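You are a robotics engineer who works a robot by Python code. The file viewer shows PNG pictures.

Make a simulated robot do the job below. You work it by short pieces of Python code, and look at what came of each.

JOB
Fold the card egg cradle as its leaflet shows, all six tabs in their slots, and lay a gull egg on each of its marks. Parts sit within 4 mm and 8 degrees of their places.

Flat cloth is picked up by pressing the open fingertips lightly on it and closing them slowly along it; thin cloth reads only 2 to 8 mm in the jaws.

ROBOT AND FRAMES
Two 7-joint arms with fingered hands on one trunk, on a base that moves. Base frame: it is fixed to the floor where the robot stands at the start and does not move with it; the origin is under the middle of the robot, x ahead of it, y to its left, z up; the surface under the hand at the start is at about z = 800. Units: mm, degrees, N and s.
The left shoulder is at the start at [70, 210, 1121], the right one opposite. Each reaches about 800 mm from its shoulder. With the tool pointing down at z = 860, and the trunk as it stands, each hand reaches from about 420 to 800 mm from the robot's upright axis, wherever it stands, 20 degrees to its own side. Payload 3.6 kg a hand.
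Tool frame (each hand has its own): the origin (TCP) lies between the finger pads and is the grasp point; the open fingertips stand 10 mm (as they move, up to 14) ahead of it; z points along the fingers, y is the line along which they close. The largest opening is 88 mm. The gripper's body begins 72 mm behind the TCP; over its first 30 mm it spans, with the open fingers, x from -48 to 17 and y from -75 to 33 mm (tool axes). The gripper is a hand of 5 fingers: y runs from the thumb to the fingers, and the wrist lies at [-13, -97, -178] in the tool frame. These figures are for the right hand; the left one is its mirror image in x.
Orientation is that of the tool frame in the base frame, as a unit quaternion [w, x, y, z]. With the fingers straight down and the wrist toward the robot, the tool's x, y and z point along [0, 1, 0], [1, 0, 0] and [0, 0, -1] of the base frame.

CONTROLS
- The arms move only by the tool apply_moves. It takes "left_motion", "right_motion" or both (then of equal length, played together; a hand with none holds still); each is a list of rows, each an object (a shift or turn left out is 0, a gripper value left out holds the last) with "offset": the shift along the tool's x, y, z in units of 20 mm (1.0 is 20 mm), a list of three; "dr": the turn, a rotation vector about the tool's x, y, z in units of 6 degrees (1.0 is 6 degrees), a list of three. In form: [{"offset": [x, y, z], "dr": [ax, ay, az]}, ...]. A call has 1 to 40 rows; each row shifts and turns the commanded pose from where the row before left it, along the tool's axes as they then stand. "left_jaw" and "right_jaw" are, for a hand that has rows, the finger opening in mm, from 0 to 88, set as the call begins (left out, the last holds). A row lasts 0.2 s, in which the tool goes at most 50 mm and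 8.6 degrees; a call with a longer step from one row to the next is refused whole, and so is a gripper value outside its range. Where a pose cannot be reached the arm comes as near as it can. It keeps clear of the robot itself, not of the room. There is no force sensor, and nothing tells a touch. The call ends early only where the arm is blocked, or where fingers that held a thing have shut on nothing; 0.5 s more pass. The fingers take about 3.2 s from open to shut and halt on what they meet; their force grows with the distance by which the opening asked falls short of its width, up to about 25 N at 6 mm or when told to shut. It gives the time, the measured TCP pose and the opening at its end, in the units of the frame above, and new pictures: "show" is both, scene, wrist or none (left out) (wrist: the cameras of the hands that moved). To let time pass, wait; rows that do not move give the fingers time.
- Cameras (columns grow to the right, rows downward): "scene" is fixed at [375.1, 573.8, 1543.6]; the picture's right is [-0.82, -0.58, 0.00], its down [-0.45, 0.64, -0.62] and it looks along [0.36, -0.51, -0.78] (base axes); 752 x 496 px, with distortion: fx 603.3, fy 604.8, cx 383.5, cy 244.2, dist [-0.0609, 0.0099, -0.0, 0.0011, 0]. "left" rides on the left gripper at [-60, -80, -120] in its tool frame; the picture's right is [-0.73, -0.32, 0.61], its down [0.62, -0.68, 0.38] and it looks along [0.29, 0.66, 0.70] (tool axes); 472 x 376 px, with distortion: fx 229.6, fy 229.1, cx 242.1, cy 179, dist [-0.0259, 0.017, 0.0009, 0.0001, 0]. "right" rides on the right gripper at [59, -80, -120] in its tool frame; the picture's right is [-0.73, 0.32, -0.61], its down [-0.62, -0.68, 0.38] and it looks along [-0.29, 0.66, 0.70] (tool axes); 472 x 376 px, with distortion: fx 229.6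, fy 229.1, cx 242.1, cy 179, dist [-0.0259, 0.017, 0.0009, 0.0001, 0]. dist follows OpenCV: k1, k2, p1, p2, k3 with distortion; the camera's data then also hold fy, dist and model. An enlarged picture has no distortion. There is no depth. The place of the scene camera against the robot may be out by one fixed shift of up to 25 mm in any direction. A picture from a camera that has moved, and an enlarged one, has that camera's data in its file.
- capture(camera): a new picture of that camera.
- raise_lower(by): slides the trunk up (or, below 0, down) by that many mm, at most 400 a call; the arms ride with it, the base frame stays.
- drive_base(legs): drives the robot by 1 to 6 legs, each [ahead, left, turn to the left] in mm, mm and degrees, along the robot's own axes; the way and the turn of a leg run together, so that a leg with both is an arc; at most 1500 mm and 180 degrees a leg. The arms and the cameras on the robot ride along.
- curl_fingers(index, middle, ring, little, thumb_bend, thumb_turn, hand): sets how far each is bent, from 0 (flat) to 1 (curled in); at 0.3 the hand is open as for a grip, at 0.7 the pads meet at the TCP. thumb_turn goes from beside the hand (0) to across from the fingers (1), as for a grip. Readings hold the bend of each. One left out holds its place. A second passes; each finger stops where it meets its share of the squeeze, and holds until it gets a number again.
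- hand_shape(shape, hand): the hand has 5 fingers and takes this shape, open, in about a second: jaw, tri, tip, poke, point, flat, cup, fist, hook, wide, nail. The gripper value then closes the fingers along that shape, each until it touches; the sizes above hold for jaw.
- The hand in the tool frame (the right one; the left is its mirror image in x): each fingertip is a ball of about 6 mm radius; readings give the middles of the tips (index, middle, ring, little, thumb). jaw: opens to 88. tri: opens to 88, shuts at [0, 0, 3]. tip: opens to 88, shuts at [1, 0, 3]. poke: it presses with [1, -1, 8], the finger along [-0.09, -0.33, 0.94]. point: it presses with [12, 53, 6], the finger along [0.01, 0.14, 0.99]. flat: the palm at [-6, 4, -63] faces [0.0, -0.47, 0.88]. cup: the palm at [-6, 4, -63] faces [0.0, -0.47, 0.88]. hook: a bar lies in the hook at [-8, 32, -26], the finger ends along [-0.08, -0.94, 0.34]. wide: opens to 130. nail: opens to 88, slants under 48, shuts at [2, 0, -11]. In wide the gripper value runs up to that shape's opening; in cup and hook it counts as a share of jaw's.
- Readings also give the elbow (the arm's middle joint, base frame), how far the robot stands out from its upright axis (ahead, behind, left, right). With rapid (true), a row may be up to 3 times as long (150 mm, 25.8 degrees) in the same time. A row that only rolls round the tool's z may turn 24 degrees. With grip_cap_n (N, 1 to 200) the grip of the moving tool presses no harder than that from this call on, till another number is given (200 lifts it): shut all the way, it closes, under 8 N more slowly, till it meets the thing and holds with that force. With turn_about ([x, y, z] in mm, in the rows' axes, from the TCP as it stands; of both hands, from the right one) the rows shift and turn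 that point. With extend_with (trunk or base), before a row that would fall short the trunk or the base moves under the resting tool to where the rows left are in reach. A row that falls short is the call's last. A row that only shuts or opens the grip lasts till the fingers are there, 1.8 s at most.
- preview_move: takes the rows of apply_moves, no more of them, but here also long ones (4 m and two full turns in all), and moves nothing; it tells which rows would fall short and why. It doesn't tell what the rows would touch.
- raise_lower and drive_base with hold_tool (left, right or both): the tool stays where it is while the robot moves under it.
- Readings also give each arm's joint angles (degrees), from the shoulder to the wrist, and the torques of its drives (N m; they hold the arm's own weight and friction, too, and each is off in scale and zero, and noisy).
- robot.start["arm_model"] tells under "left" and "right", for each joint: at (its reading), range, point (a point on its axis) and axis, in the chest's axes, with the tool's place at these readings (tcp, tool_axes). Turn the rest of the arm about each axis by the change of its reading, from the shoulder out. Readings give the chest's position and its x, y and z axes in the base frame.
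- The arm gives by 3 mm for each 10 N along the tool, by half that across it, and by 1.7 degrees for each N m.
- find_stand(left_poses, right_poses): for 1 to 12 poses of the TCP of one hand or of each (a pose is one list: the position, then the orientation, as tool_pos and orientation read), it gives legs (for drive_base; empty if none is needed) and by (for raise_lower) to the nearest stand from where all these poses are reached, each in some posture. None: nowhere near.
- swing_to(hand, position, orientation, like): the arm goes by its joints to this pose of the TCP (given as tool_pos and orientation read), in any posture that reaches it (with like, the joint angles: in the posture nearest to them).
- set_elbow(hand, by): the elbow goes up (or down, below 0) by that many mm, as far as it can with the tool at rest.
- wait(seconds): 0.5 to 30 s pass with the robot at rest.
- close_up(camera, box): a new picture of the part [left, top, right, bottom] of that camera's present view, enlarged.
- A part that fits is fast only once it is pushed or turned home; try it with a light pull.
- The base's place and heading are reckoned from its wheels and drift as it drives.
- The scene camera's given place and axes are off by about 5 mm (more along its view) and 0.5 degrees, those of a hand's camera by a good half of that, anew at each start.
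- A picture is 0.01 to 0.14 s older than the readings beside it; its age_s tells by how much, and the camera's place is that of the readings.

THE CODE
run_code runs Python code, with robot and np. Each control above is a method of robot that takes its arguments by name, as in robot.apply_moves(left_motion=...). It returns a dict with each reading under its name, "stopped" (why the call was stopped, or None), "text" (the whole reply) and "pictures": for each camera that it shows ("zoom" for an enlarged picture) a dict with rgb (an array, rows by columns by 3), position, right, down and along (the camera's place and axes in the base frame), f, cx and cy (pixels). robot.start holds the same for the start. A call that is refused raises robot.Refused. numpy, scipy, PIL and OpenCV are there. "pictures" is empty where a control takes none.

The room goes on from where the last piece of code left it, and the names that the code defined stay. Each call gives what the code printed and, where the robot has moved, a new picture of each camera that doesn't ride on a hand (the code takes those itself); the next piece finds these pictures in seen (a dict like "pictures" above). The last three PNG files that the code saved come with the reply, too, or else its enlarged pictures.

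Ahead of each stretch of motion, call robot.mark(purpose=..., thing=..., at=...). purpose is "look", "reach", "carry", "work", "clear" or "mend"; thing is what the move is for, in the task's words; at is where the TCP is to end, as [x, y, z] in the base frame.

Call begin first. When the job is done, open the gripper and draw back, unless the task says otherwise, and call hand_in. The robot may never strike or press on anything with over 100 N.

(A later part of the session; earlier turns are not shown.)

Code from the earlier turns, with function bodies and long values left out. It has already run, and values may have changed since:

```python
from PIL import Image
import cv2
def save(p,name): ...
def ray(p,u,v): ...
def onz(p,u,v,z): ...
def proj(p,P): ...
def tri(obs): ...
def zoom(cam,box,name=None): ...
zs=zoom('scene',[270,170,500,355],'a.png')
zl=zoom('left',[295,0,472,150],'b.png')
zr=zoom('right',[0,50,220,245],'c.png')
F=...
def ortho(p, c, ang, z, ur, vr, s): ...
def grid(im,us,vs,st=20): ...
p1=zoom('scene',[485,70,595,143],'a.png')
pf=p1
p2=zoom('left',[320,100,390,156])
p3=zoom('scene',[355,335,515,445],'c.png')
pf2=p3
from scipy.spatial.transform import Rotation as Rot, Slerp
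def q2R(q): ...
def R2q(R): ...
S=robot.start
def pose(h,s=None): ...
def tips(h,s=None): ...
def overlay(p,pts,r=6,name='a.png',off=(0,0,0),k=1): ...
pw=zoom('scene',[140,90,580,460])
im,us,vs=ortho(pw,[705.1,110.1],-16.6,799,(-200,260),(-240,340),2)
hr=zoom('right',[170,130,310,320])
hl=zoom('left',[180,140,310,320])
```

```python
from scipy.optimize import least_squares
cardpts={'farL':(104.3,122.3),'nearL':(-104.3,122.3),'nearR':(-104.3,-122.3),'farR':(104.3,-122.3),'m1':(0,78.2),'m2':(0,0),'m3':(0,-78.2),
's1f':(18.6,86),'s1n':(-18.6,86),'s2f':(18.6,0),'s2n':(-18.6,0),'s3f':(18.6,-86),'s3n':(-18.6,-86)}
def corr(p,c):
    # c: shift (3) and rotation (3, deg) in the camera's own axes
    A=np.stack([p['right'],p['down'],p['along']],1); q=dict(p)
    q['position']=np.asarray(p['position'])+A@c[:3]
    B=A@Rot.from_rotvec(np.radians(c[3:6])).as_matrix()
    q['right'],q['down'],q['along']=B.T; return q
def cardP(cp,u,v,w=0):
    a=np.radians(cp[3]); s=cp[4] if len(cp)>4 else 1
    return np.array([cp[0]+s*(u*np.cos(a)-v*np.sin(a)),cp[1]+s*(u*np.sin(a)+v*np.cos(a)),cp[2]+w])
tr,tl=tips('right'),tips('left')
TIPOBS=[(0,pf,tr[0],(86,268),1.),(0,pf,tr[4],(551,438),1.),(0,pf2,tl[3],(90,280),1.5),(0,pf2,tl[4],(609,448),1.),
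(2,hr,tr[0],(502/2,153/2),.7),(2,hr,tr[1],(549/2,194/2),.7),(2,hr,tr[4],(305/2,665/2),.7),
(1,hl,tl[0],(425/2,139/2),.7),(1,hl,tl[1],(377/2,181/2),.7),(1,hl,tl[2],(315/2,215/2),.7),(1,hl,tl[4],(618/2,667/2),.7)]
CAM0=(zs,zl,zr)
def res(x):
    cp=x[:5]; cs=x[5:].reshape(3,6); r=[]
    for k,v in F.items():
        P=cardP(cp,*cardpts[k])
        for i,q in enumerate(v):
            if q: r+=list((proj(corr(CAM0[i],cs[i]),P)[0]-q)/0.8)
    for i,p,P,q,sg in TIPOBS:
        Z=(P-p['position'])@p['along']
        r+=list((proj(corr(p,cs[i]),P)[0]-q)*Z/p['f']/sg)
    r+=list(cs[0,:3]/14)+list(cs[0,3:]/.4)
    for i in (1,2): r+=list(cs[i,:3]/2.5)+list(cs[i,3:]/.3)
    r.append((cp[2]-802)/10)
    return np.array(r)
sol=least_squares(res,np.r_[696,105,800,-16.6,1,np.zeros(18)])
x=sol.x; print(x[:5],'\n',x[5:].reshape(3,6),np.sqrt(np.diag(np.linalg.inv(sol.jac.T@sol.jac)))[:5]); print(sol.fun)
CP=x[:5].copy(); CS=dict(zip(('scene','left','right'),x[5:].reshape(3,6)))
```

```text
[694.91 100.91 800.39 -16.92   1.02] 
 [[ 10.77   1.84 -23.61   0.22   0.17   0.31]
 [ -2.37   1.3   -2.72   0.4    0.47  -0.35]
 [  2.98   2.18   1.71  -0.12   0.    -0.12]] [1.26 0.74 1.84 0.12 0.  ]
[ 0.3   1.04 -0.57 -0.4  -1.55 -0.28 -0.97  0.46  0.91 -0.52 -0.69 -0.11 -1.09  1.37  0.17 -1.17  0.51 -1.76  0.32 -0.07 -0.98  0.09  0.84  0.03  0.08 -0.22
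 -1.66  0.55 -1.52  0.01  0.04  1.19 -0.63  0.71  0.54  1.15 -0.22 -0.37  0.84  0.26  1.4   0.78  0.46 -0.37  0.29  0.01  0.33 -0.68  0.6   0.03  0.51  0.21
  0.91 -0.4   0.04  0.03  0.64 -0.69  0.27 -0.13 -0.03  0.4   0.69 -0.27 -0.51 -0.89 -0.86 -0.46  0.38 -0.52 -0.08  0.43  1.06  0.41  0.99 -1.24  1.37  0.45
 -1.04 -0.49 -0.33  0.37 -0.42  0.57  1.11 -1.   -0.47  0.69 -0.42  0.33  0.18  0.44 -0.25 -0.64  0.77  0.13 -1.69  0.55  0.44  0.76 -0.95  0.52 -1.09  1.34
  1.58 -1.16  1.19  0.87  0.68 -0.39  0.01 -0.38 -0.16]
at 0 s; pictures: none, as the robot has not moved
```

```python
def toC(P,cp=None):
    cp=CP if cp is None else cp
    a=np.radians(cp[3]); d=np.asarray(P,float)-np.array([cp[0],cp[1],cp[2]-2])
    return np.stack([d[...,0]*np.cos(a)+d[...,1]*np.sin(a),-d[...,0]*np.sin(a)+d[...,1]*np.cos(a),d[...,2]],-1)
def toB(Q,cp=None):
    cp=CP if cp is None else cp
    a=np.radians(cp[3]); Q=np.asarray(Q,float)
    return np.stack([cp[0]+Q[...,0]*np.cos(a)-Q[...,1]*np.sin(a),cp[1]+Q[...,0]*np.sin(a)+Q[...,1]*np.cos(a),cp[2]-2+Q[...,2]],-1)
pb=zoom('scene',[400,200,752,496],'a.png')
pl=robot.capture(camera='left')['pictures']['left']; Image.fromarray(pl['rgb']).resize((944,752),Image.BICUBIC).save('b.png')
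plc=corr(pl,CS['left'])
for n,q in dict(corner=(258,208),edge=(276,372),box=(140,140),box2=(178,120),tray=(237,345),white=(110,340)).items(): print(n,toC(onz(plc,*q,798)))
for n,q in dict(leg=(350,243),leg2=(340,268)).items(): print(n,toC(onz(plc,*q,0)))
sc=corr(robot.start['pictures']['scene'],CS['scene'])
print('leaflet top L',toC(tri([(sc,111,78),(sc,111,78.01)])[0]) if 0 else [toC(onz(sc,111,78,z)) for z in (1000,1020,1040,1060,1080)],toC(onz(sc,205,263,798)))
print('robot',toC([0,0,0]), 'scenecam',toC(sc['position']))
print(toC(onz(sc,455,430,0)))
```

```text
corner [-168.05  310.45   -0.39]
edge [-427.72  320.82   -0.39]
box [370.14 854.66  -0.39]
box2 [305.39 595.96  -0.39]
tray [-392.64  388.75   -0.39]
white [-362.42  801.45   -0.39]
leg [ -83.37  306.37 -798.39]
leg2 [-179.39  385.36 -798.39]
leaflet top L [array([418.38, 214.17, 201.61]), array([386.95, 219.39, 221.61]), array([355.52, 224.61, 241.61]), array([324.1 , 229.84, 261.61]), array([292.67, 235.06, 281.61])] [165.37 230.78  -0.39]
robot [-635.45 -298.8  -798.39] scenecam [-462.97  360.69  762.53]
[ -93.28 -169.53 -798.39]
at 0 s; pictures: a.png, b.png
```

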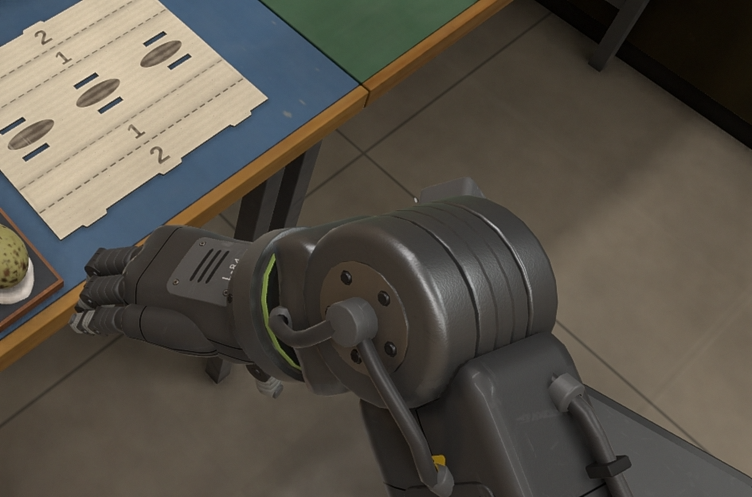

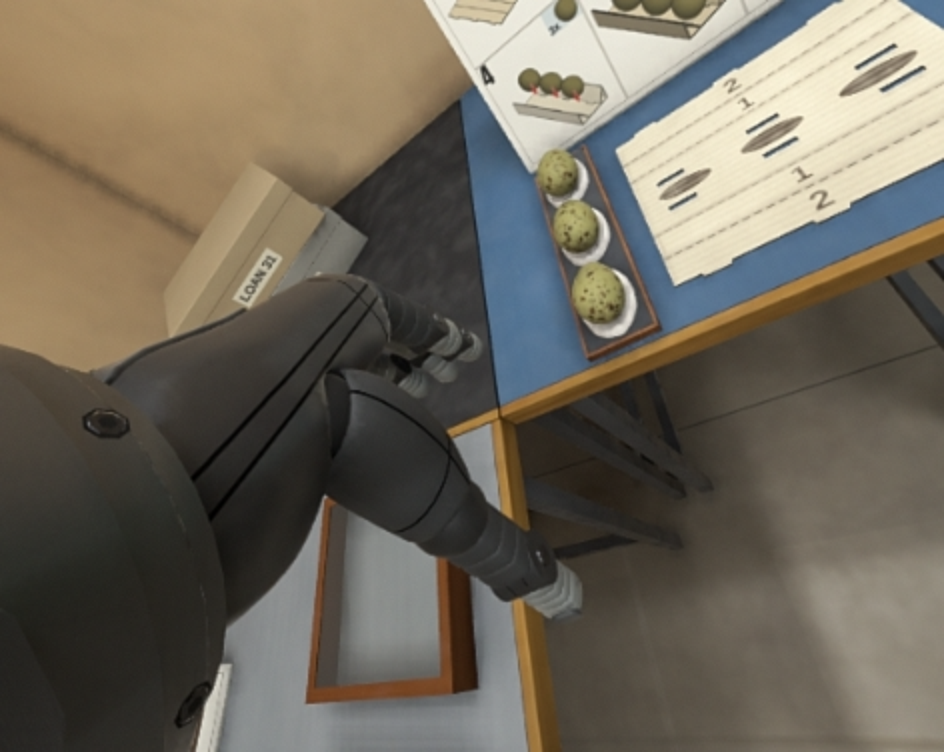

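```python
for z in (150,250,350): print(z,onz(sc,690,424,z),onz(sc,751,463,z))
AM=robot.start['arm_model']
def fk(h,q):
    m=AM[h]; R=np.eye(3); t=np.zeros(3); pts=[]
    for i in range(7):
        a=np.array(m['axis'][i]); p=np.array(m['point'][i]); pts.append(R@p+t)
        Ri=Rot.from_rotvec(a/np.linalg.norm(a)*np.radians(q[i]-m['at'][i])).as_matrix()
        t=R@(p-Ri@p)+t; R=R@Ri
    return R@np.array(m['tcp'])+t, R@np.array(m['tool_axes']).T, np.array(pts)
def ik(h,P,Rt,q0,wq=0.02):
    rg=np.array(AM[h]['range'])
    def f(q):
        p,R,_=fk(h,q); return np.r_[p-P,200*Rot.from_matrix(R.T@Rt).as_rotvec(),wq*(q-q0)]
    s=least_squares(f,np.clip(q0,rg[:,0]+3.1,rg[:,1]-3.1),bounds=(rg[:,0]+3,rg[:,1]-3)); return s.x,np.linalg.norm(s.fun[:6])
R0=np.array([[0,1,0],[1,0,0],[0,0,-1.]])
def RC(yaw=0,tilt=0,roll=0):
    # tool orientation in card axes; tilt>0: wrist goes up/forward (thumb rises); roll about tool y
    return Rot.from_euler('z',yaw,degrees=True).as_matrix()@Rot.from_euler('y',tilt,degrees=True).as_matrix()@Rot.from_euler('x',roll,degrees=True).as_matrix()@R0
print(RC(0,15)@np.array([13,-97,-178]))
L=[((-95,-40,0),RC(0,-15)),((95,-40,0),RC(0,15)),((43,-40,80),RC(0,0)),((-43,-40,80),RC(0,0)),((95,185,25),RC(-90)),((-95,185,25),RC(-90)),((-95,185,100),RC(-90)),((0,80,30),RC(0)),((0,-80,30),RC(0)),((0,-80,110),RC(0))]
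Rr=[((0,-205,-8),RC(90)),((0,-205,60),RC(90)),((0,-170,20),RC(90,20))]
for ru,rv,dz in [(-490,-40,0),(-490,-40,80),(-490,-80,80)]:
    print('stand',ru,rv,dz)
    for h,LL in (('left',L),('right',Rr)):
        q=np.array(AM[h]['at'])
        for P,Rt in LL:
            q,e=ik(h,np.array(P)-np.array([ru+3,rv,322+dz]),Rt,q); print(' ',h,P,q.round(0),round(e,1),(fk(h,q)[2][3]+[ru,rv,322+dz]).round(0))
```

```text
150 [  66.88 -315.21  150.  ] [ -87.34 -302.12  150.  ]
250 [  87.44 -251.7   250.  ] [ -55.85 -239.55  250.  ]
350 [ 108.  -188.2  350. ] [ -24.36 -176.98  350.  ]
[-47.63  13.   197.04]
stand -490 -40 0
  left (-95, -40, 0) [ -8.  -3. -42. 126. -38. -78.  32.] 0.0 [-444.  134.   17.]
  left (95, -40, 0) [ 34. -20.  -9.  71. -17. -78.  14.] 43.0 [-239.   60.  101.]
  left (43, -40, 80) [ 15. -20. -20. 107. -25. -78.  12.] 52.2 [-324.   55.   54.]
  left (-43, -40, 80) [ -4. -20. -29. 126. -33. -78.  10.] 57.9 [-418.   51.   38.]
  left (95, 185, 25) [ 66.  38. -66.  58. 106. -78. -79.] 0.1 [-182.  337.  228.]
  left (-95, 185, 25) [ 53.  71. -69. 114. 105. -59. -60.] 0.0 [-318.  451.  256.]
  left (-95, 185, 100) [ 60.  74. -65. 118. 110. -67. -54.] 0.0 [-320.  456.  279.]
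  left (0, 80, 30) [ 68.  45. -88. 120.  34. -78.  80.] 0.1 [-202.  366.  237.]
  left (0, -80, 30) [  86.   13. -107.  103.   44.  -78.  102.] 0.0 [-119.  211.  295.]
  left (0, -80, 110) [ 100.   14. -106.  107.   57.  -78.  101.] 0.0 [-121.  214.  367.]
  right (0, -205, -8) [ 61.  50. -77.  91. 104. -60. -61.] 0.0 [-226. -467.  223.]
  right (0, -205, 60) [ 68.  52. -75.  96. 106. -65. -55.] 0.0 [-225. -476.  250.]
  right (0, -170, 20) [ 73.  39. -85.  95.  86. -72. -36.] 0.0 [-178. -423.  249.]
stand -490 -40 80
  left (-95, -40, 0) [  5.  15. -58. 115. -32. -78.  61.] 0.0 [-379.  225.  103.]
  left (95, -40, 0) [ 43.  -2. -41.  60.  12. -78.  37.] 0.0 [-198.  137.  194.]
  left (43, -40, 80) [ 69.  20. -91.  97.  33. -78.  84.] 0.0 [-144.  249.  298.]
  left (-43, -40, 80) [  87.   18. -115.  115.   39.  -78.  112.] 0.0 [-124.  240.  376.]
  left (95, 185, 25) [ 58.  31. -59.  45.  99. -76. -89.] 0.1 [-180.  304.  269.]
  left (-95, 185, 25) [ 38.  65. -63. 106.  99. -55. -66.] 0.0 [-318.  436.  290.]
  left (-95, 185, 100) [ 44.  70. -59. 113. 103. -61. -59.] 0.0 [-323.  448.  320.]
  left (0, 80, 30) [ 33.  36. -58. 112.  15. -78.  60.] 0.0 [-268.  332.  191.]
  left (0, -80, 30) [  68.   13. -101.   96.   29.  -78.   95.] 0.0 [-142.  212.  283.]
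  left (0, -80, 110) [  86.   13. -107.  103.   44.  -78.  102.] 0.0 [-119.  211.  375.]
  right (0, -205, -8) [ 53.  44. -76.  81. 102. -55. -69.] 0.0 [-228. -445.  263.]
  right (0, -205, 60) [ 58.  49. -75.  90. 102. -60. -62.] 0.0 [-228. -464.  292.]
  right (0, -170, 20) [ 63.  36. -85.  88.  80. -66. -41.] 0.0 [-185. -409.  286.]
stand -490 -80 80
  left (-95, -40, 0) [  8.  24. -60. 119. -28. -78.  65.] 0.0 [-370.  232.  117.]
  left (95, -40, 0) [ 43.   6. -46.  66.  20. -78.  39.] 0.0 [-196.  139.  194.]
  left (43, -40, 80) [ 65.  27. -86. 102.  31. -78.  79.] 0.0 [-162.  244.  285.]
  left (-43, -40, 80) [  85.   27. -114.  119.   35.  -78.  107.] 0.0 [-140.  245.  366.]
  left (95, 185, 25) [ 60.  32. -62.  38. 104. -78. -95.] 0.1 [-178.  270.  279.]
  left (-95, 185, 25) [ 41.  70. -68. 102. 107. -55. -75.] 0.0 [-327.  407.  311.]
  left (-95, 185, 100) [ 47.  75. -64. 110. 109. -61. -68.] 0.0 [-337.  418.  340.]
  left (0, 80, 30) [ 21.  36. -41. 113.  14. -77.  48.] 0.0 [-310.  292.  167.]
  left (0, -80, 30) [ 65.  21. -97. 101.  26. -78.  92.] 0.1 [-155.  212.  274.]
  left (0, -80, 110) [  85.   21. -106.  109.   42.  -78.   99.] 0.0 [-128.  212.  369.]
  right (0, -205, -8) [ 54.  40. -78.  82.  99. -53. -64.] 0.0 [-214. -468.  260.]
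  right (0, -205, 60) [ 60.  44. -77.  90.  99. -58. -56.] 0.0 [-212. -486.  289.]
  right (0, -170, 20) [ 65.  31. -87.  86.  80. -65. -37.] 0.0 [-169. -422.  287.]
at 0 s; pictures: none, as the robot has not moved
```

```python
im=np.ascontiguousarray(sc['rgb']).copy()
for z,c in ((0,(255,0,0)),(250,(0,255,0))):
    for pts in ([(267*np.cos(a),267*np.sin(a),z) for a in np.linspace(-2,2,40)],[(x,-267,z) for x in np.linspace(0,267,5)]+[(267,y,z) for y in np.linspace(-267,267,9)]):
        cv2.polylines(im,[proj(sc,pts).astype(np.int32)],False,c,1)
Image.fromarray(im).save('a.png')
def RB(Rc,cp=None):
    cp=CP if cp is None else cp
    return Rot.from_euler('z',cp[3],degrees=True).as_matrix()@Rc
r=robot.find_stand(left_poses=[list(map(float,toB(P)))+R2q(RB(Rt)) for P,Rt in L],right_poses=[list(map(float,toB(P)))+R2q(RB(Rt)) for P,Rt in Rr])
print(r['text'])
```

```text
legs: [[225.0, 150.0, 0.0], [0.0, 0.0, -30.0]]
by: 0.0
at 0 s; pictures: scene, a.png
```

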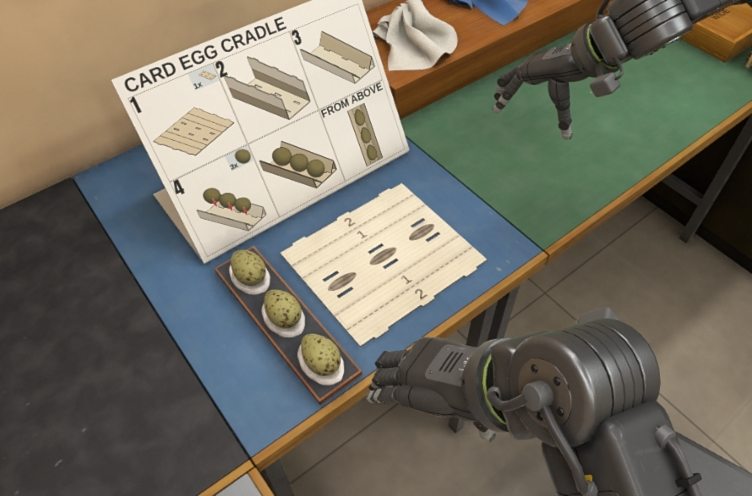

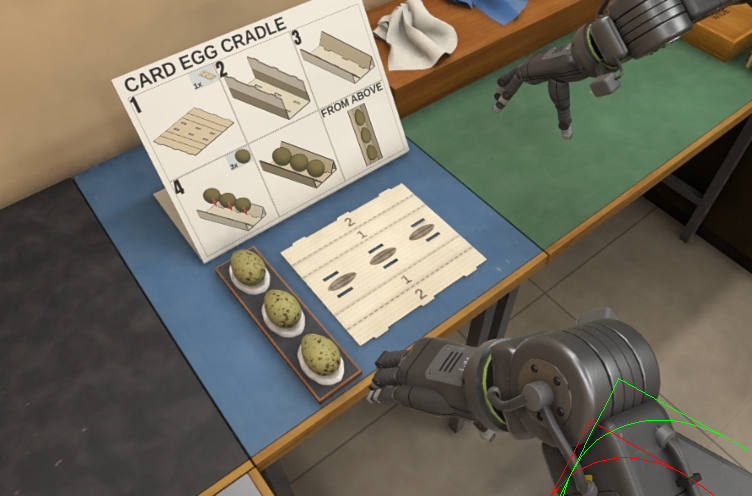

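```python
tg=toB([-478,-40,0])[:2]; x0,y0,h0=S['robot x, y, heading']
th=np.radians(CP[3]-h0); d=Rot.from_euler('z',-h0,degrees=True).apply([tg[0]-x0,tg[1]-y0,0])[:2]
V=np.array([[np.sin(th),-(1-np.cos(th))],[1-np.cos(th),np.sin(th)]])/th
al=np.linalg.solve(V,d); print(tg,al,np.degrees(th))
robot.mark(purpose='reach',thing='card egg cradle',at=[float(v) for v in toB([0,-170,20])])
S=robot.drive_base(legs=[[float(al[0]),float(al[1]),float(np.degrees(th))]]); print(S['stopped'],S['robot x, y, heading'])
if not S['stopped']:
    S=robot.raise_lower(by=70)
print(S['text'])
pl=robot.capture(camera='left')['pictures']['left']; save(pl,'a.png')
pr=robot.capture(camera='right')['pictures']['right']; save(pr,'b.png')
```

```text
[225.96 201.77] [193.94 234.37] -16.72136549070815
None [217.7, 198.4, -16.8]
time: 3.9
left_tool_pos: [754.7, 416.9, 1114.2]
left_orientation: [0.0, 0.803, 0.596, -0.001]
left_gripper_width: 87.6
left_shape: jaw
left_bend: [0.3, 0.3, 0.3, 0.3, 0.3, 0.97]
left_fingertips: [[-4.5, 49.0, 2.1], [9.2, 50.0, 2.9], [23.2, 50.4, -0.5], [35.7, 47.3, -15.5], [0.4, -49.2, 1.4]]
left_joint angles: [46.9, 85.1, -24.5, 122.4, 78.0, -80.4, 34.9]
left_joint torques: [7.07, 5.61, 4.81, -0.54, -0.29, 0.35, 0.0]
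left_elbow: [482.5, 659.2, 1184.4]
right_tool_pos: [738.1, -9.7, 1108.0]
right_orientation: [0.0, 0.803, 0.595, -0.002]
right_gripper_width: 87.6
right_shape: jaw
right_bend: [0.3, 0.3, 0.3, 0.3, 0.3, 0.97]
right_fingertips: [[5.0, 49.0, 2.5], [-8.9, 49.4, 3.0], [-23.3, 50.0, -0.5], [-36.3, 47.9, -16.0], [-0.1, -50.1, 0.4]]
right_joint angles: [106.4, 29.0, -93.1, 101.2, 69.6, -81.0, 74.3]
right_joint torques: [12.23, -0.3, 5.09, -1.32, -0.39, 0.22, 0.1]
right_elbow: [452.2, -215.7, 1268.8]
trunk travel left (down, up): [-727.0, 213.0]
robot x, y, heading: [217.7, 198.4, -16.8]
stands out: [621.0, 267.0, 584.0, 393.0]
chest position: [223.9, 199.4, 1190.6]
chest axes: [[0.9567, -0.291, -0.0022], [0.291, 0.9567, -0.001], [0.0024, 0.0003, 1.0]]
at 4 s; pictures: scene, a.png, b.png
```

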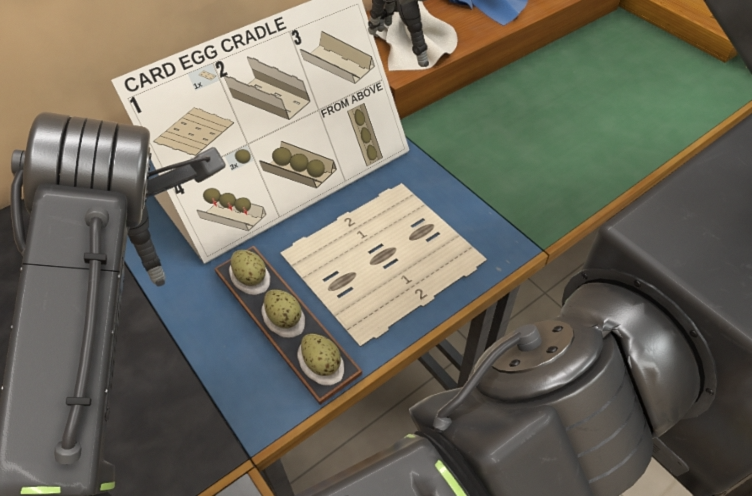

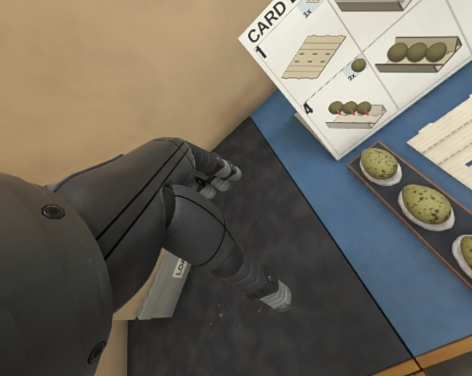

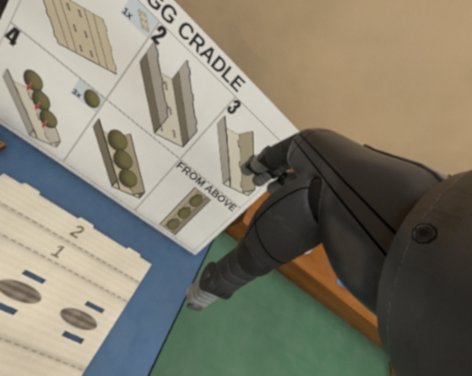

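```python
egS=zoom('scene',[200,235,380,410])
egL=zoom('left',[340,110,472,290]); Image.fromarray(egL['rgb']).resize((944,752),Image.BICUBIC).save('a.png')
p=zoom('left',[300,80,400,150]); Image.fromarray(p['rgb']).resize((944,752),Image.BICUBIC).save('b.png')
cR1=zoom('right',[0,170,170,376]); Image.fromarray(cR1['rgb']).resize((944,752),Image.BICUBIC).save('c.png')
cL1=zoom('left',[380,80,472,200]); pl1=pl; pr1=pr; S1=S
sT1=zoom('scene',[110,215,220,290]); sT2=zoom('scene',[350,0,460,75])
```

```text
at 4 s; pictures: a.png, b.png, c.png
```

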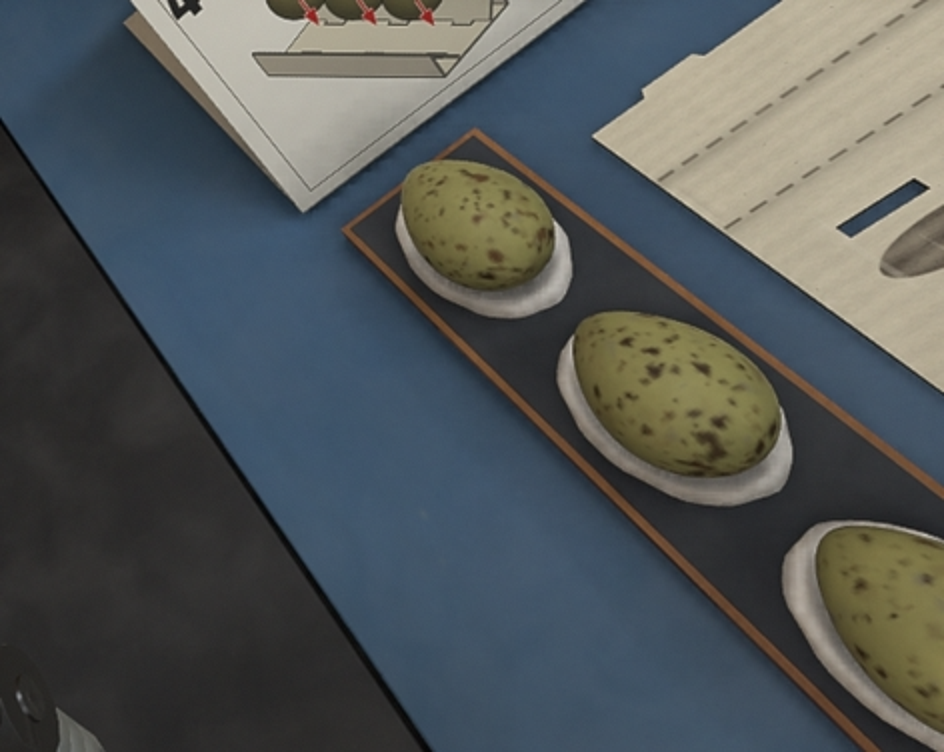

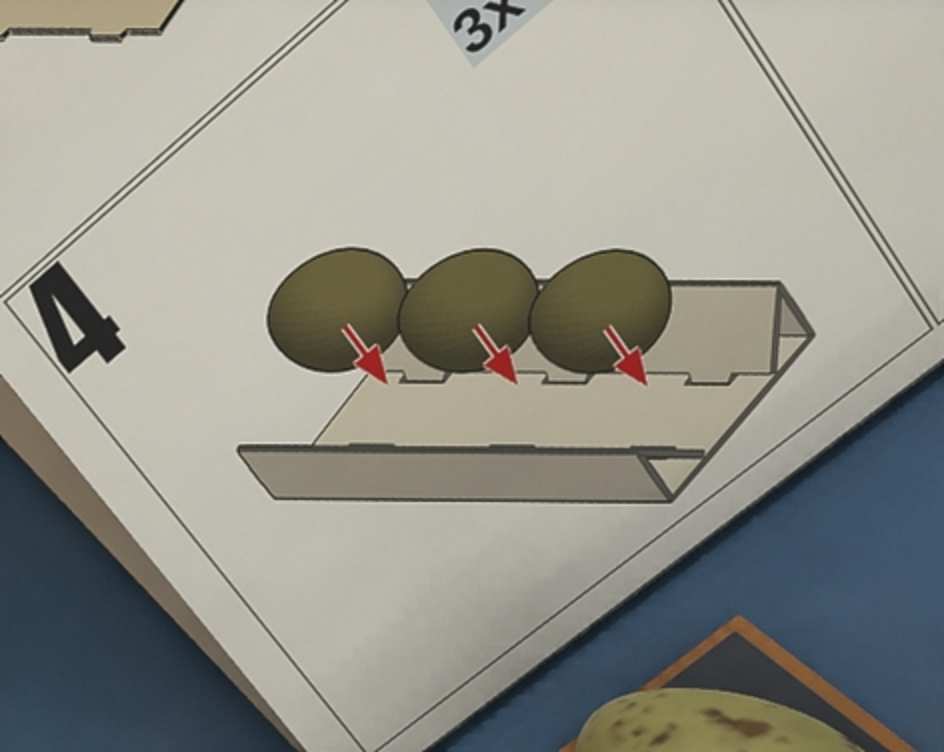

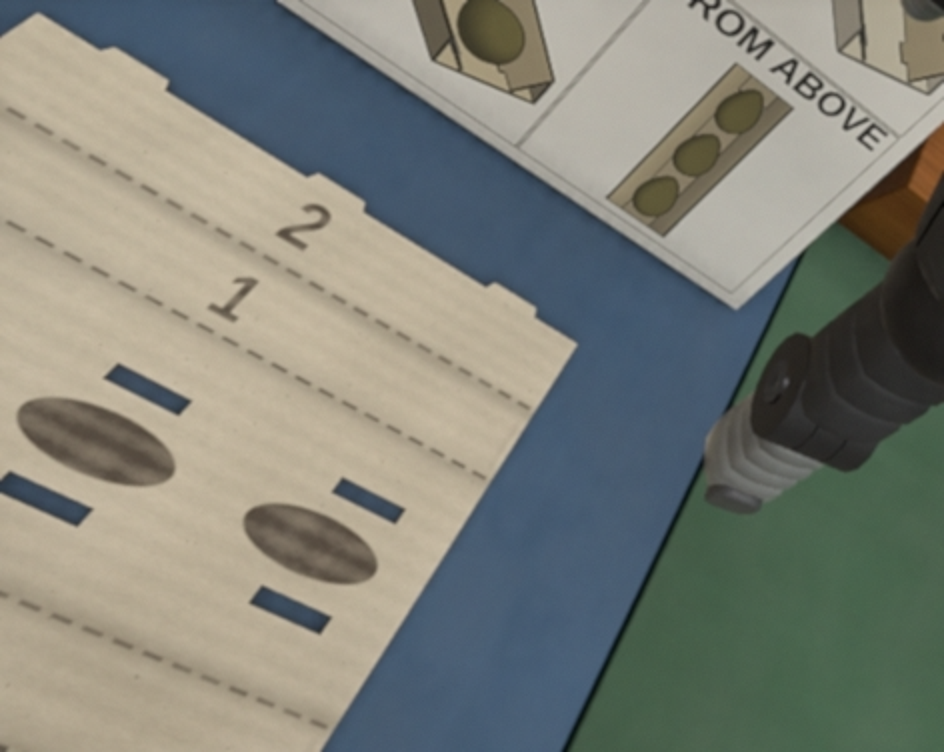

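```python
robot.mark(purpose='reach',thing='card egg cradle',at=[float(v) for v in toB([0,-185,25])])
S=robot.hand_shape(shape='point',hand='right'); print(S['right_bend'],S['right_fingertips'])
S=robot.hand_shape(shape='nail',hand='left'); print(S['left_bend'],S['left_fingertips'],S['left_gripper_width'])
def big(p,name,k=2): Image.fromarray(np.asarray(p['rgb'])).resize((p['rgb'].shape[1]*k,p['rgb'].shape[0]*k),Image.BICUBIC).save(name)
def cap(c,name=None,k=2):
    p=robot.capture(camera=c)['pictures'][c]
    if name: big(p,name,k)
    return p
cap('left','a.png');cap('right','b.png')
for n,q in dict(farR=(578,345),s3f=(369,500),s3n=(290,610),s2f=(148,390),farL=(38,13)).items(): print(n,toC(onz(corr(cR1,CS['right']),q[0]/2-.25,q[1]/2-.25,CP[2])),np.array(cardpts[n])*CP[4])
for n,q in dict(farL=(593,135),s1f=(883,208)).items(): print(n,toC(onz(corr(egL,CS['left']),q[0]/2-.25,q[1]/2-.25,CP[2])),np.array(cardpts[n])*CP[4])
```

```text
[0.26, 0.98, 0.96, 0.95, 0.96, 0.57] [[11.9, 56.2, -0.4], [-8.9, -6.6, -46.1], [-21.5, -9.1, -48.8], [-31.1, -9.3, -49.7], [15.8, 27.0, -22.4]]
[0.31, 0.91, 0.93, 0.91, 0.33, 0.97] [[-0.2, 48.0, 2.1], [8.6, -2.6, -36.7], [21.0, -6.3, -43.3], [30.8, -7.7, -44.8], [0.4, -49.2, 1.4]] 85.9
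farR [ 102.   -134.59    2.  ] [ 106.81 -125.24]
s3f [ 14.89 -96.72   2.  ] [ 19.05 -88.07]
s3n [-23.46 -96.56   2.  ] [-19.05 -88.07]
s2f [14.53 -8.81  2.  ] [19.05  0.  ]
farL [102.24 116.1    2.  ] [106.81 125.24]
farL [103.51 116.29   2.  ] [106.81 125.24]
s1f [15.83 80.17  2.  ] [19.05 88.07]
at 6 s; pictures: scene, a.png, b.png
```

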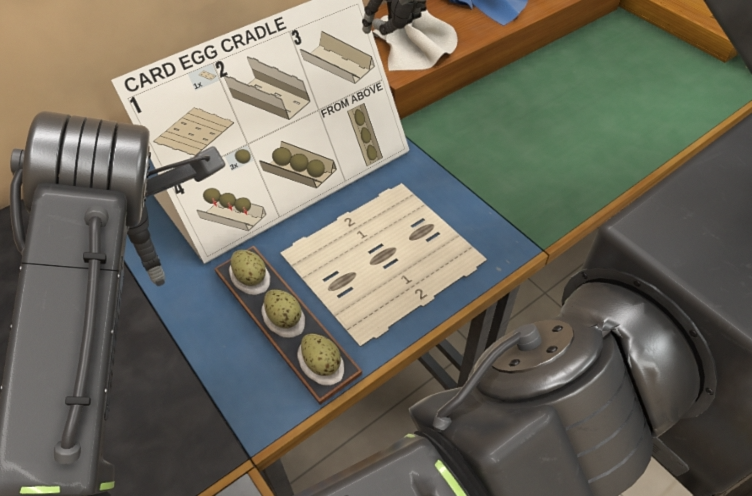

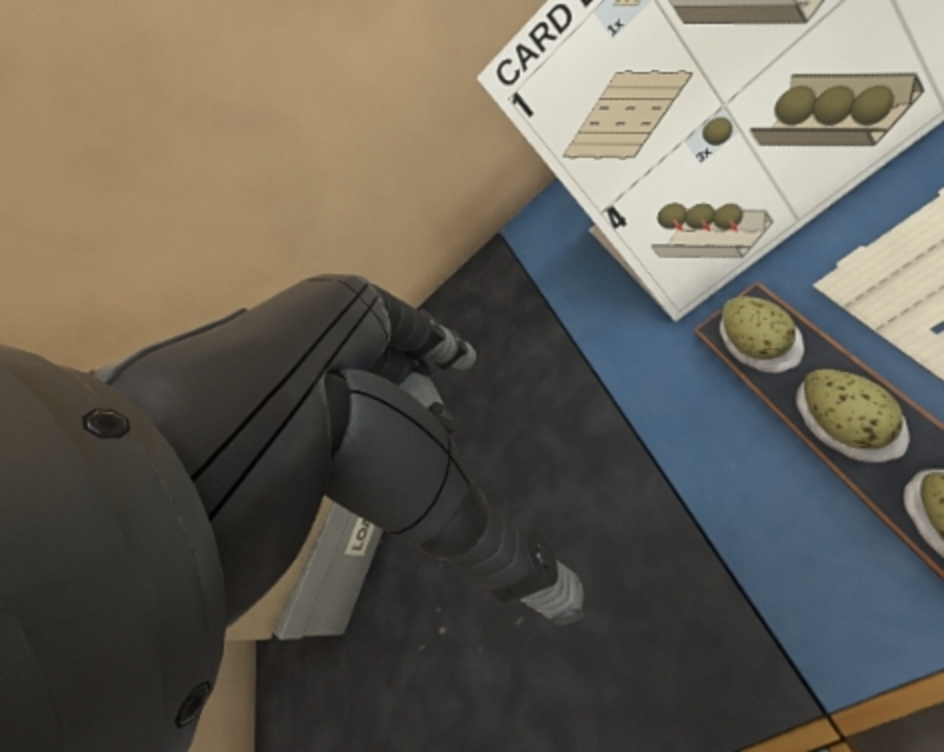

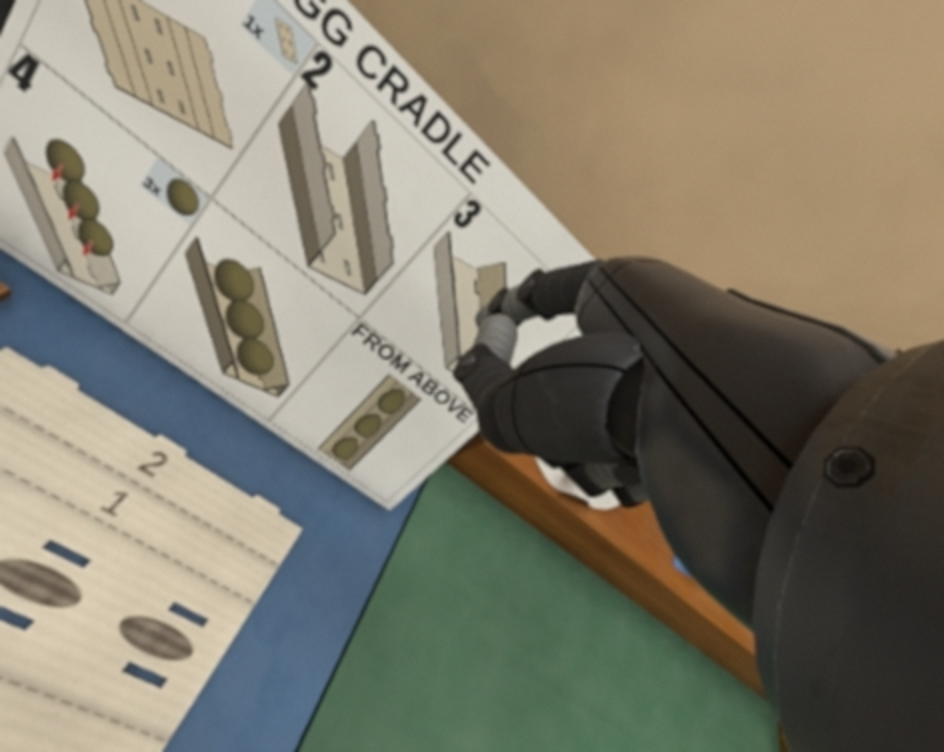

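```python
CP0=CP.copy()
sh=toB([-4.2,-8.7,0])-toB([0,0,0]); CP[:3]+=sh
SH=sh.copy()
def cc(p,cam):
    q=corr(p,CS[cam])
    if cam=='scene': q['position']=q['position']+SH
    return q
S=robot.curl_fingers(index=0.03,hand='right'); print(S['right_bend'],S['right_fingertips'])
CMD={h:pose(h) for h in ('left','right')}
def rows_for(h,poses,start=None):
    p,R=start or CMD[h]; rows=[]
    for P,Rn in poses:
        rows.append({'offset':[float(v) for v in R.T@(P-p)/20],'dr':[float(v) for v in np.degrees(Rot.from_matrix(R.T@Rn).as_rotvec())/6]})
        p,R=P,Rn
    return rows
from scipy.interpolate import PchipInterpolator
def path(h,wps,n,ease=True,start=None):
    # smooth path through base-frame waypoints, n rows
    pts=[start or CMD[h]]+list(wps)
    d=[0]
    for a,b in zip(pts[:-1],pts[1:]):
        d.append(d[-1]+max(np.linalg.norm(b[0]-a[0]),5*np.degrees(Rot.from_matrix(a[1].T@b[1]).magnitude()),1e-3))
    d=np.array(d)/d[-1]; f=PchipInterpolator(d,np.array([p for p,_ in pts])); sl=Slerp(d,Rot.from_matrix([R for _,R in pts]))
    w=np.ones(n)
    if ease and n>=4: w[0]=.5; w[-1]=.4; w[-2]=.8
    s=np.clip(np.cumsum(w)/w.sum(),0,1)
    return [(f(t),sl(t).as_matrix()) for t in s]
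def at(Q,Rc,pt=(0,0,0)):
    # pose that puts tool point pt at card point Q
    R=RB(Rc); return toB(Q)-R@np.asarray(pt,float),R
def play(L=None,R=None,preview=False,**kw):
    global S
    a={}
    if L: a['left_motion']=rows_for('left',L)
    if R: a['right_motion']=rows_for('right',R)
    if preview:
        print(robot.preview_move(**a)['text']); return
    S=robot.apply_moves(**a,**kw)
    if L: CMD['left']=L[-1]
    if R: CMD['right']=R[-1]
    if S['stopped']: print('STOPPED',S['stopped']); print(S['text'][:600])
    state()
def state():
    for h in ('left','right'):
        p,R=pose(h)
        print(h,'tcp',toC(p),'err',toC(p)-toC(CMD[h][0]),'rot',np.degrees(Rot.from_matrix(CMD[h][1].T@R).as_rotvec()),'w',S[h+'_gripper_width'])
        print('   idx',toC(tips(h)[0]),S[h+'_fingertips'][0],'thb',toC(tips(h)[4]),S[h+'_fingertips'][4])
        print('   q',S[h+'_joint angles'],'tq',S[h+'_joint torques'])
def mark(purpose,thing,P): robot.mark(purpose=purpose,thing=thing,at=[float(v) for v in P])
state()
RI=np.array(S['right_fingertips'][0])
Lh=at([-105,-65,45],RC(0,-10)); Rh=at([0,-95,35],RC(90,15),RI)
print(toC(Rh[0]))
Rp=path('right',[at([30,-215,190],RC(45,5)),Rh],16); Lp=path('left',[at([-90,100,190],RC(0,-8)),Lh],16)
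play(Lp,Rp,preview=True)
```

```text
[0.01, 1.0, 1.0, 1.0, 0.99, 0.87] [[10.5, 78.9, -18.6], [-8.6, -6.1, -48.0], [-21.1, -7.9, -53.4], [-31.2, -7.8, -56.7], [14.9, 26.4, -22.2]]
left tcp [-29.68 329.62 314.81] err [0. 0. 0.] rot [0. 0. 0.] w 85.9
   idx [ 18.32 329.49 312.65] [-0.2, 48.0, 2.1] thb [-78.88 329.95 313.47] [0.4, -49.2, 1.4]
   q [47.0, 85.1, -24.4, 122.4, 78.1, -80.6, 34.9] tq [6.55, 6.18, 4.8, -0.12, -0.32, 0.37, 0.03]
right tcp [ 77.33 -87.39 309.51] err [0. 0. 0.] rot [0. 0. 0.] w 38.7
   idx [156.27 -76.83 327.89] [10.5, 78.9, -18.6] thb [103.78 -72.42 331.6 ] [14.9, 26.4, -22.2]
   q [106.5, 29.2, -93.0, 101.5, 69.6, -81.1, 74.4] tq [13.29, -0.2, 5.63, -0.59, -0.33, 0.13, 0.12]
[  10.5  -176.03   37.45]
left hand would fall short: row 5, 6, 7, 8, 9, 10, 11, 12, 13, 14 (row 5: joint 4, 6 at its end (1 is at the shoulder); short by 17.0 mm and 1.0 degrees; another posture of the arm reaches the last pose; with extend_with the robot looks for a place from which the rows are in reach)
left fingertips at the last pose, as now bent (base frame): [[612.0, 47.0, 851.0], [559.0, 72.0, 882.0], [559.0, 85.0, 889.0], [560.0, 95.0, 894.0], [519.0, 75.0, 835.0]]
right fingertips at the last pose, as now bent (base frame): [[662.0, 3.0, 834.0], [658.0, -73.0, 885.0], [670.0, -77.0, 890.0], [680.0, -79.0, 894.0], [643.0, -43.0, 851.0]]
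at 8 s; pictures: scene
```

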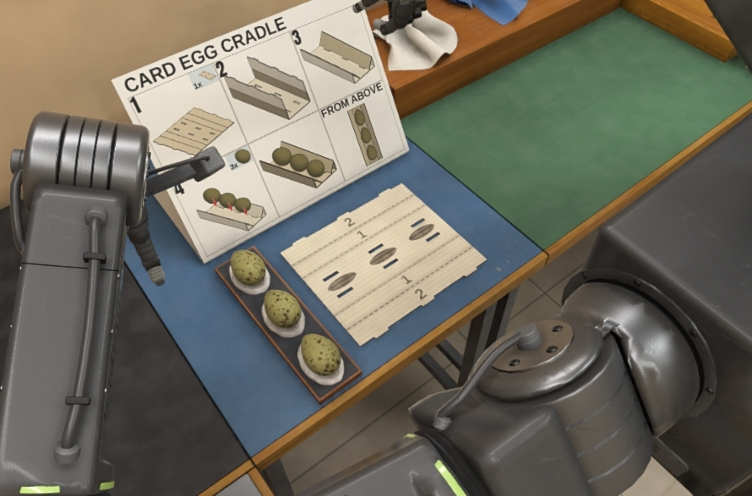

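```python
Lp=path('left',[at([-25,150,165],RC(0,-6)),Lh],16)
play(Lp,Rp,preview=True)
```

```text
every row is in reach
left fingertips at the last pose, as now bent (base frame): [[612.0, 47.0, 851.0], [560.0, 71.0, 882.0], [559.0, 85.0, 888.0], [560.0, 95.0, 894.0], [520.0, 75.0, 835.0]]
right fingertips at the last pose, as now bent (base frame): [[662.0, 3.0, 834.0], [658.0, -73.0, 885.0], [670.0, -77.0, 890.0], [680.0, -79.0, 894.0], [643.0, -43.0, 851.0]]
at 8 s; pictures: scene
```

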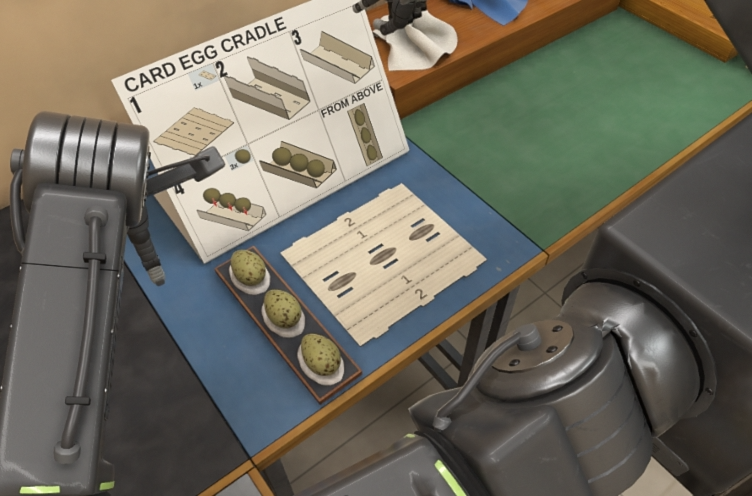

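```python
Lh=at([-102,-60,32],RC(0,-10))
Lp=path('left',[at([-25,150,165],RC(0,-6)),Lh],16)
mark('reach','card egg cradle',Lh[0])
play(Lp,Rp,left_jaw=30)
pl=cap('left','a.png');pr=cap('right','b.png'); print(S['left_bend'],S['left_fingertips'],toC(S['left_elbow']),S['chest position'])
```

```text
left tcp [-105.25  -62.76   32.41] err [-3.25 -2.76  0.41] rot [0.5  0.1  0.06] w 29.1
   idx [-85.89 -64.4   45.18] [-1.6, 21.2, -9.4] thb [-127.48  -63.86   40.45] [-1.1, -20.6, -11.6]
   q [100.2, -12.5, -139.8, 120.8, 38.5, -81.0, 154.2] tq [11.85, 0.87, 2.77, 0.9, -0.3, -0.54, 0.11]
right tcp [  10.28 -176.56   38.91] err [-0.22 -0.54  1.46] rot [-0.36  0.06  0.23] w 38.7
   idx [  0.11 -95.48  36.97] [10.5, 78.9, -18.6] thb [  -4.49 -145.35   53.72] [14.9, 26.4, -22.2]
   q [82.3, 40.9, -107.0, 92.5, 99.2, -51.1, -44.3] tq [12.41, -0.28, 5.08, 0.84, 0.26, 0.17, 0.16]
[0.66, 0.93, 0.95, 0.96, 0.49, 1.0] [[-1.6, 21.2, -9.4], [7.9, -3.2, -40.0], [21.7, -6.1, -45.9], [30.7, -7.0, -51.5], [-1.1, -20.6, -11.6]] [-111.17   92.75  416.71] [224.6, 198.4, 1188.9]
at 13 s; pictures: scene, a.png, b.png
```

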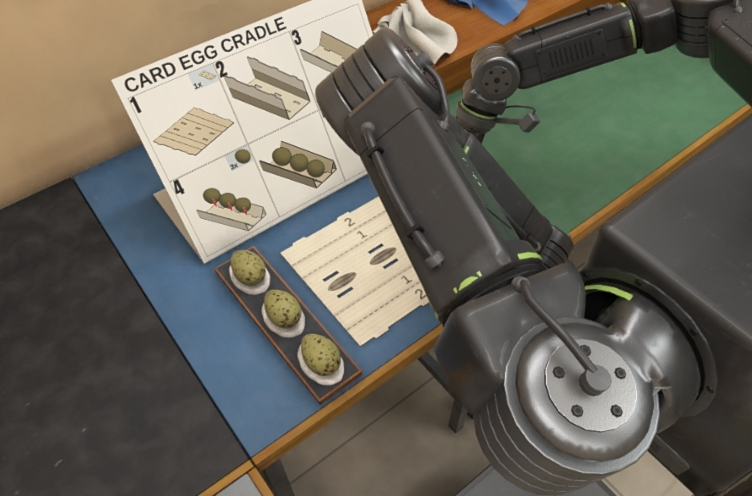

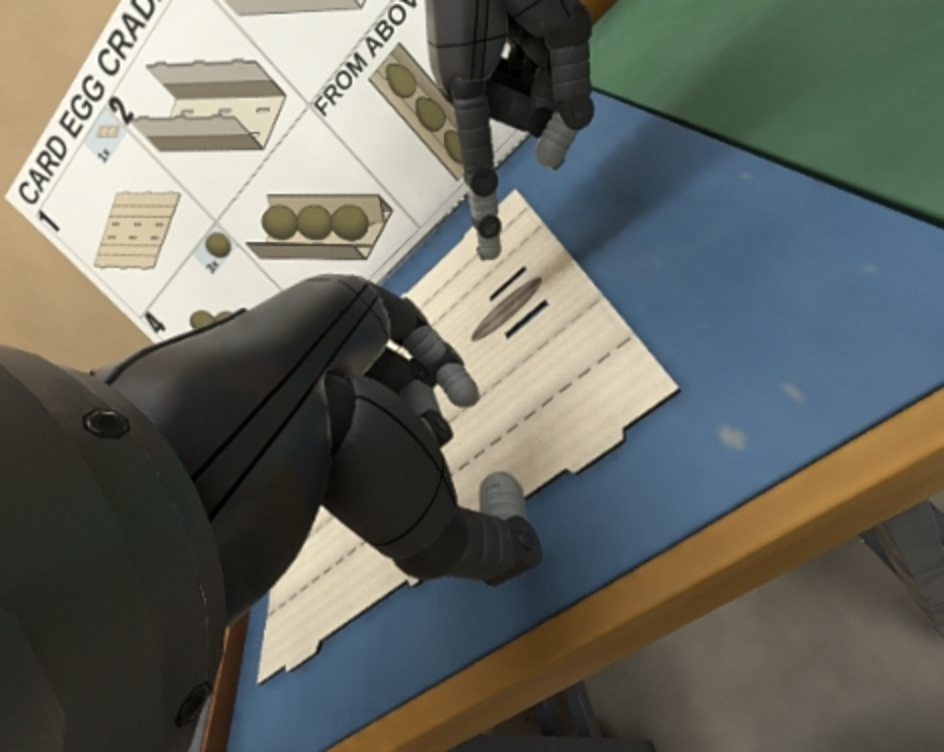

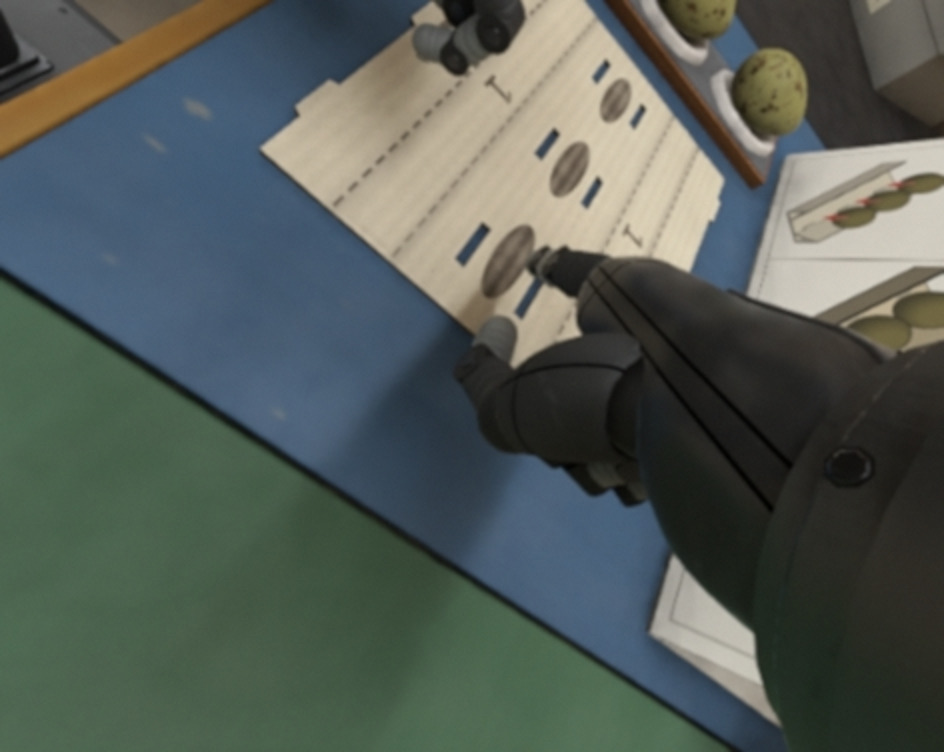

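```python
def chest(s=None):
    s=s or S
    return np.array(s['chest position']),np.array(s['chest axes']).T
def ikB(h,P,R,q0,**k):
    c,A=chest(); return ik(h,A.T@(P-c),A.T@R,np.array(q0,float),**k)
def swivel(h,P,R,q0,zs_):
    c,A=chest(); Pc,Rc=A.T@(P-c),A.T@R; q=np.array(q0,float); out=[]
    for ez in zs_:
        def f(q):
            p,Rr,pts=fk(h,q); return np.r_[p-Pc,200*Rot.from_matrix(Rr.T@Rc).as_rotvec(),0.3*(pts[3][2]+c[2]-798-ez)]
        q=least_squares(f,q).x; out.append((ez,q.round(0)))
    return out
for name,(P,R) in dict(now=pose('left'),scoop=at([-95,-60,-3],RC(0,-10)),scoopy=at([-95,-60,-3],RC(-15,-10)),notch=at([-43,-60,72],RC(0,0)),notchy=at([-43,-60,72],RC(-15,-10)),far=at([95,-60,-3],RC(0,10))).items():
    print(name)
    for e in swivel('left',P,R,S['left_joint angles'],[400,350,300,250,200,160,130]): print('  ',e)
z1=zoom('right',[195,0,275,60]); big(z1,'a.png')
z2=zoom('left',[200,160,300,300]); big(z2,'b.png')
```

```text
now
   (400, array([  95.,   -7., -137.,  120.,   36.,  -85.,  148.]))
   (350, array([  85.,    2., -129.,  120.,   28.,  -92.,  136.]))
   (300, array([  75.,    9., -120.,  120.,   21.,  -98.,  125.]))
   (250, array([  64.,   14., -110.,  120.,   12., -101.,  112.]))
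   (200, array([  51.,   17.,  -99.,  120.,    2., -103.,   99.]))
   (160, array([  39.,   18.,  -88.,  120.,   -7., -102.,   87.]))
   (130, array([  29.,   16.,  -78.,  120.,  -14., -100.,   76.]))
scoop
   (400, array([  96.,  -16., -146.,  114.,   36.,  -77.,  157.]))
   (350, array([  86.,   -3., -136.,  114.,   28.,  -86.,  143.]))
   (300, array([  76.,    6., -127.,  114.,   19.,  -92.,  130.]))
   (250, array([  65.,   13., -116.,  114.,   10.,  -95.,  117.]))
   (200, array([  52.,   17., -103.,  114.,    1.,  -97.,  103.]))
   (160, array([ 39.,  19., -91., 114.,  -8., -96.,  90.]))
   (130, array([ 29.,  18., -80., 114., -15., -94.,  80.]))
scoopy
   (400, array([  96.,  -10., -148.,  118.,   20.,  -73.,  149.]))
   (350, array([  86.,    4., -138.,  118.,   15.,  -78.,  132.]))
   (300, array([  76.,   13., -127.,  118.,    9.,  -81.,  118.]))
   (250, array([  64.,   20., -115.,  118.,    4.,  -83.,  104.]))
   (200, array([  50.,   24., -101.,  118.,   -2.,  -83.,   89.]))
   (160, array([ 37.,  25., -87., 118.,  -8., -82.,  77.]))
   (130, array([ 25.,  23., -76., 118., -12., -80.,  66.]))
notch
   (400, array([  94.,   10., -121.,  114.,   44.,  -75.,  120.]))
   (350, array([  84.,   15., -111.,  114.,   38.,  -83.,  111.]))
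   (300, array([  73.,   18., -101.,  114.,   32.,  -89.,  102.]))
   (250, array([ 62.,  19., -89., 114.,  25., -95.,  92.]))
   (200, array([ 49.,  17., -77., 114.,  16., -99.,  80.]))
   (160, array([  38.,   14.,  -66.,  114.,    7., -102.,   68.]))
   (130, array([  29.,    9.,  -57.,  114.,   -2., -102.,   57.]))
notchy
   (400, array([  95.,   12., -128.,  120.,   24.,  -72.,  119.]))
   (350, array([  84.,   19., -117.,  120.,   21.,  -77.,  108.]))
   (300, array([  73.,   23., -106.,  120.,   17.,  -80.,   96.]))
   (250, array([ 61.,  25., -94., 120.,  12., -83.,  85.]))
   (200, array([ 48.,  24., -81., 120.,   7., -85.,  72.]))
   (160, array([ 36.,  22., -70., 120.,   2., -86.,  61.]))
   (130, array([ 27.,  17., -60., 120.,  -3., -86.,  50.]))
far
   (400, array([  96.,  -11., -150.,   67.,   88.,  -31.,   91.]))
   (350, array([  85.,    2., -125.,   67.,   67.,  -48.,   85.]))
   (300, array([  74.,    7., -105.,   67.,   53.,  -60.,   77.]))
   (250, array([ 62.,   8., -84.,  67.,  39., -69.,  67.]))
   (200, array([ 49.,   4., -62.,  67.,  22., -76.,  54.]))
   (160, array([ 35.,  -9., -32.,  67.,  -3., -79.,  34.]))
   (130, array([ 31., -15., -23.,  68., -12., -78.,  27.]))
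at 13 s; pictures: a.png, b.png
```

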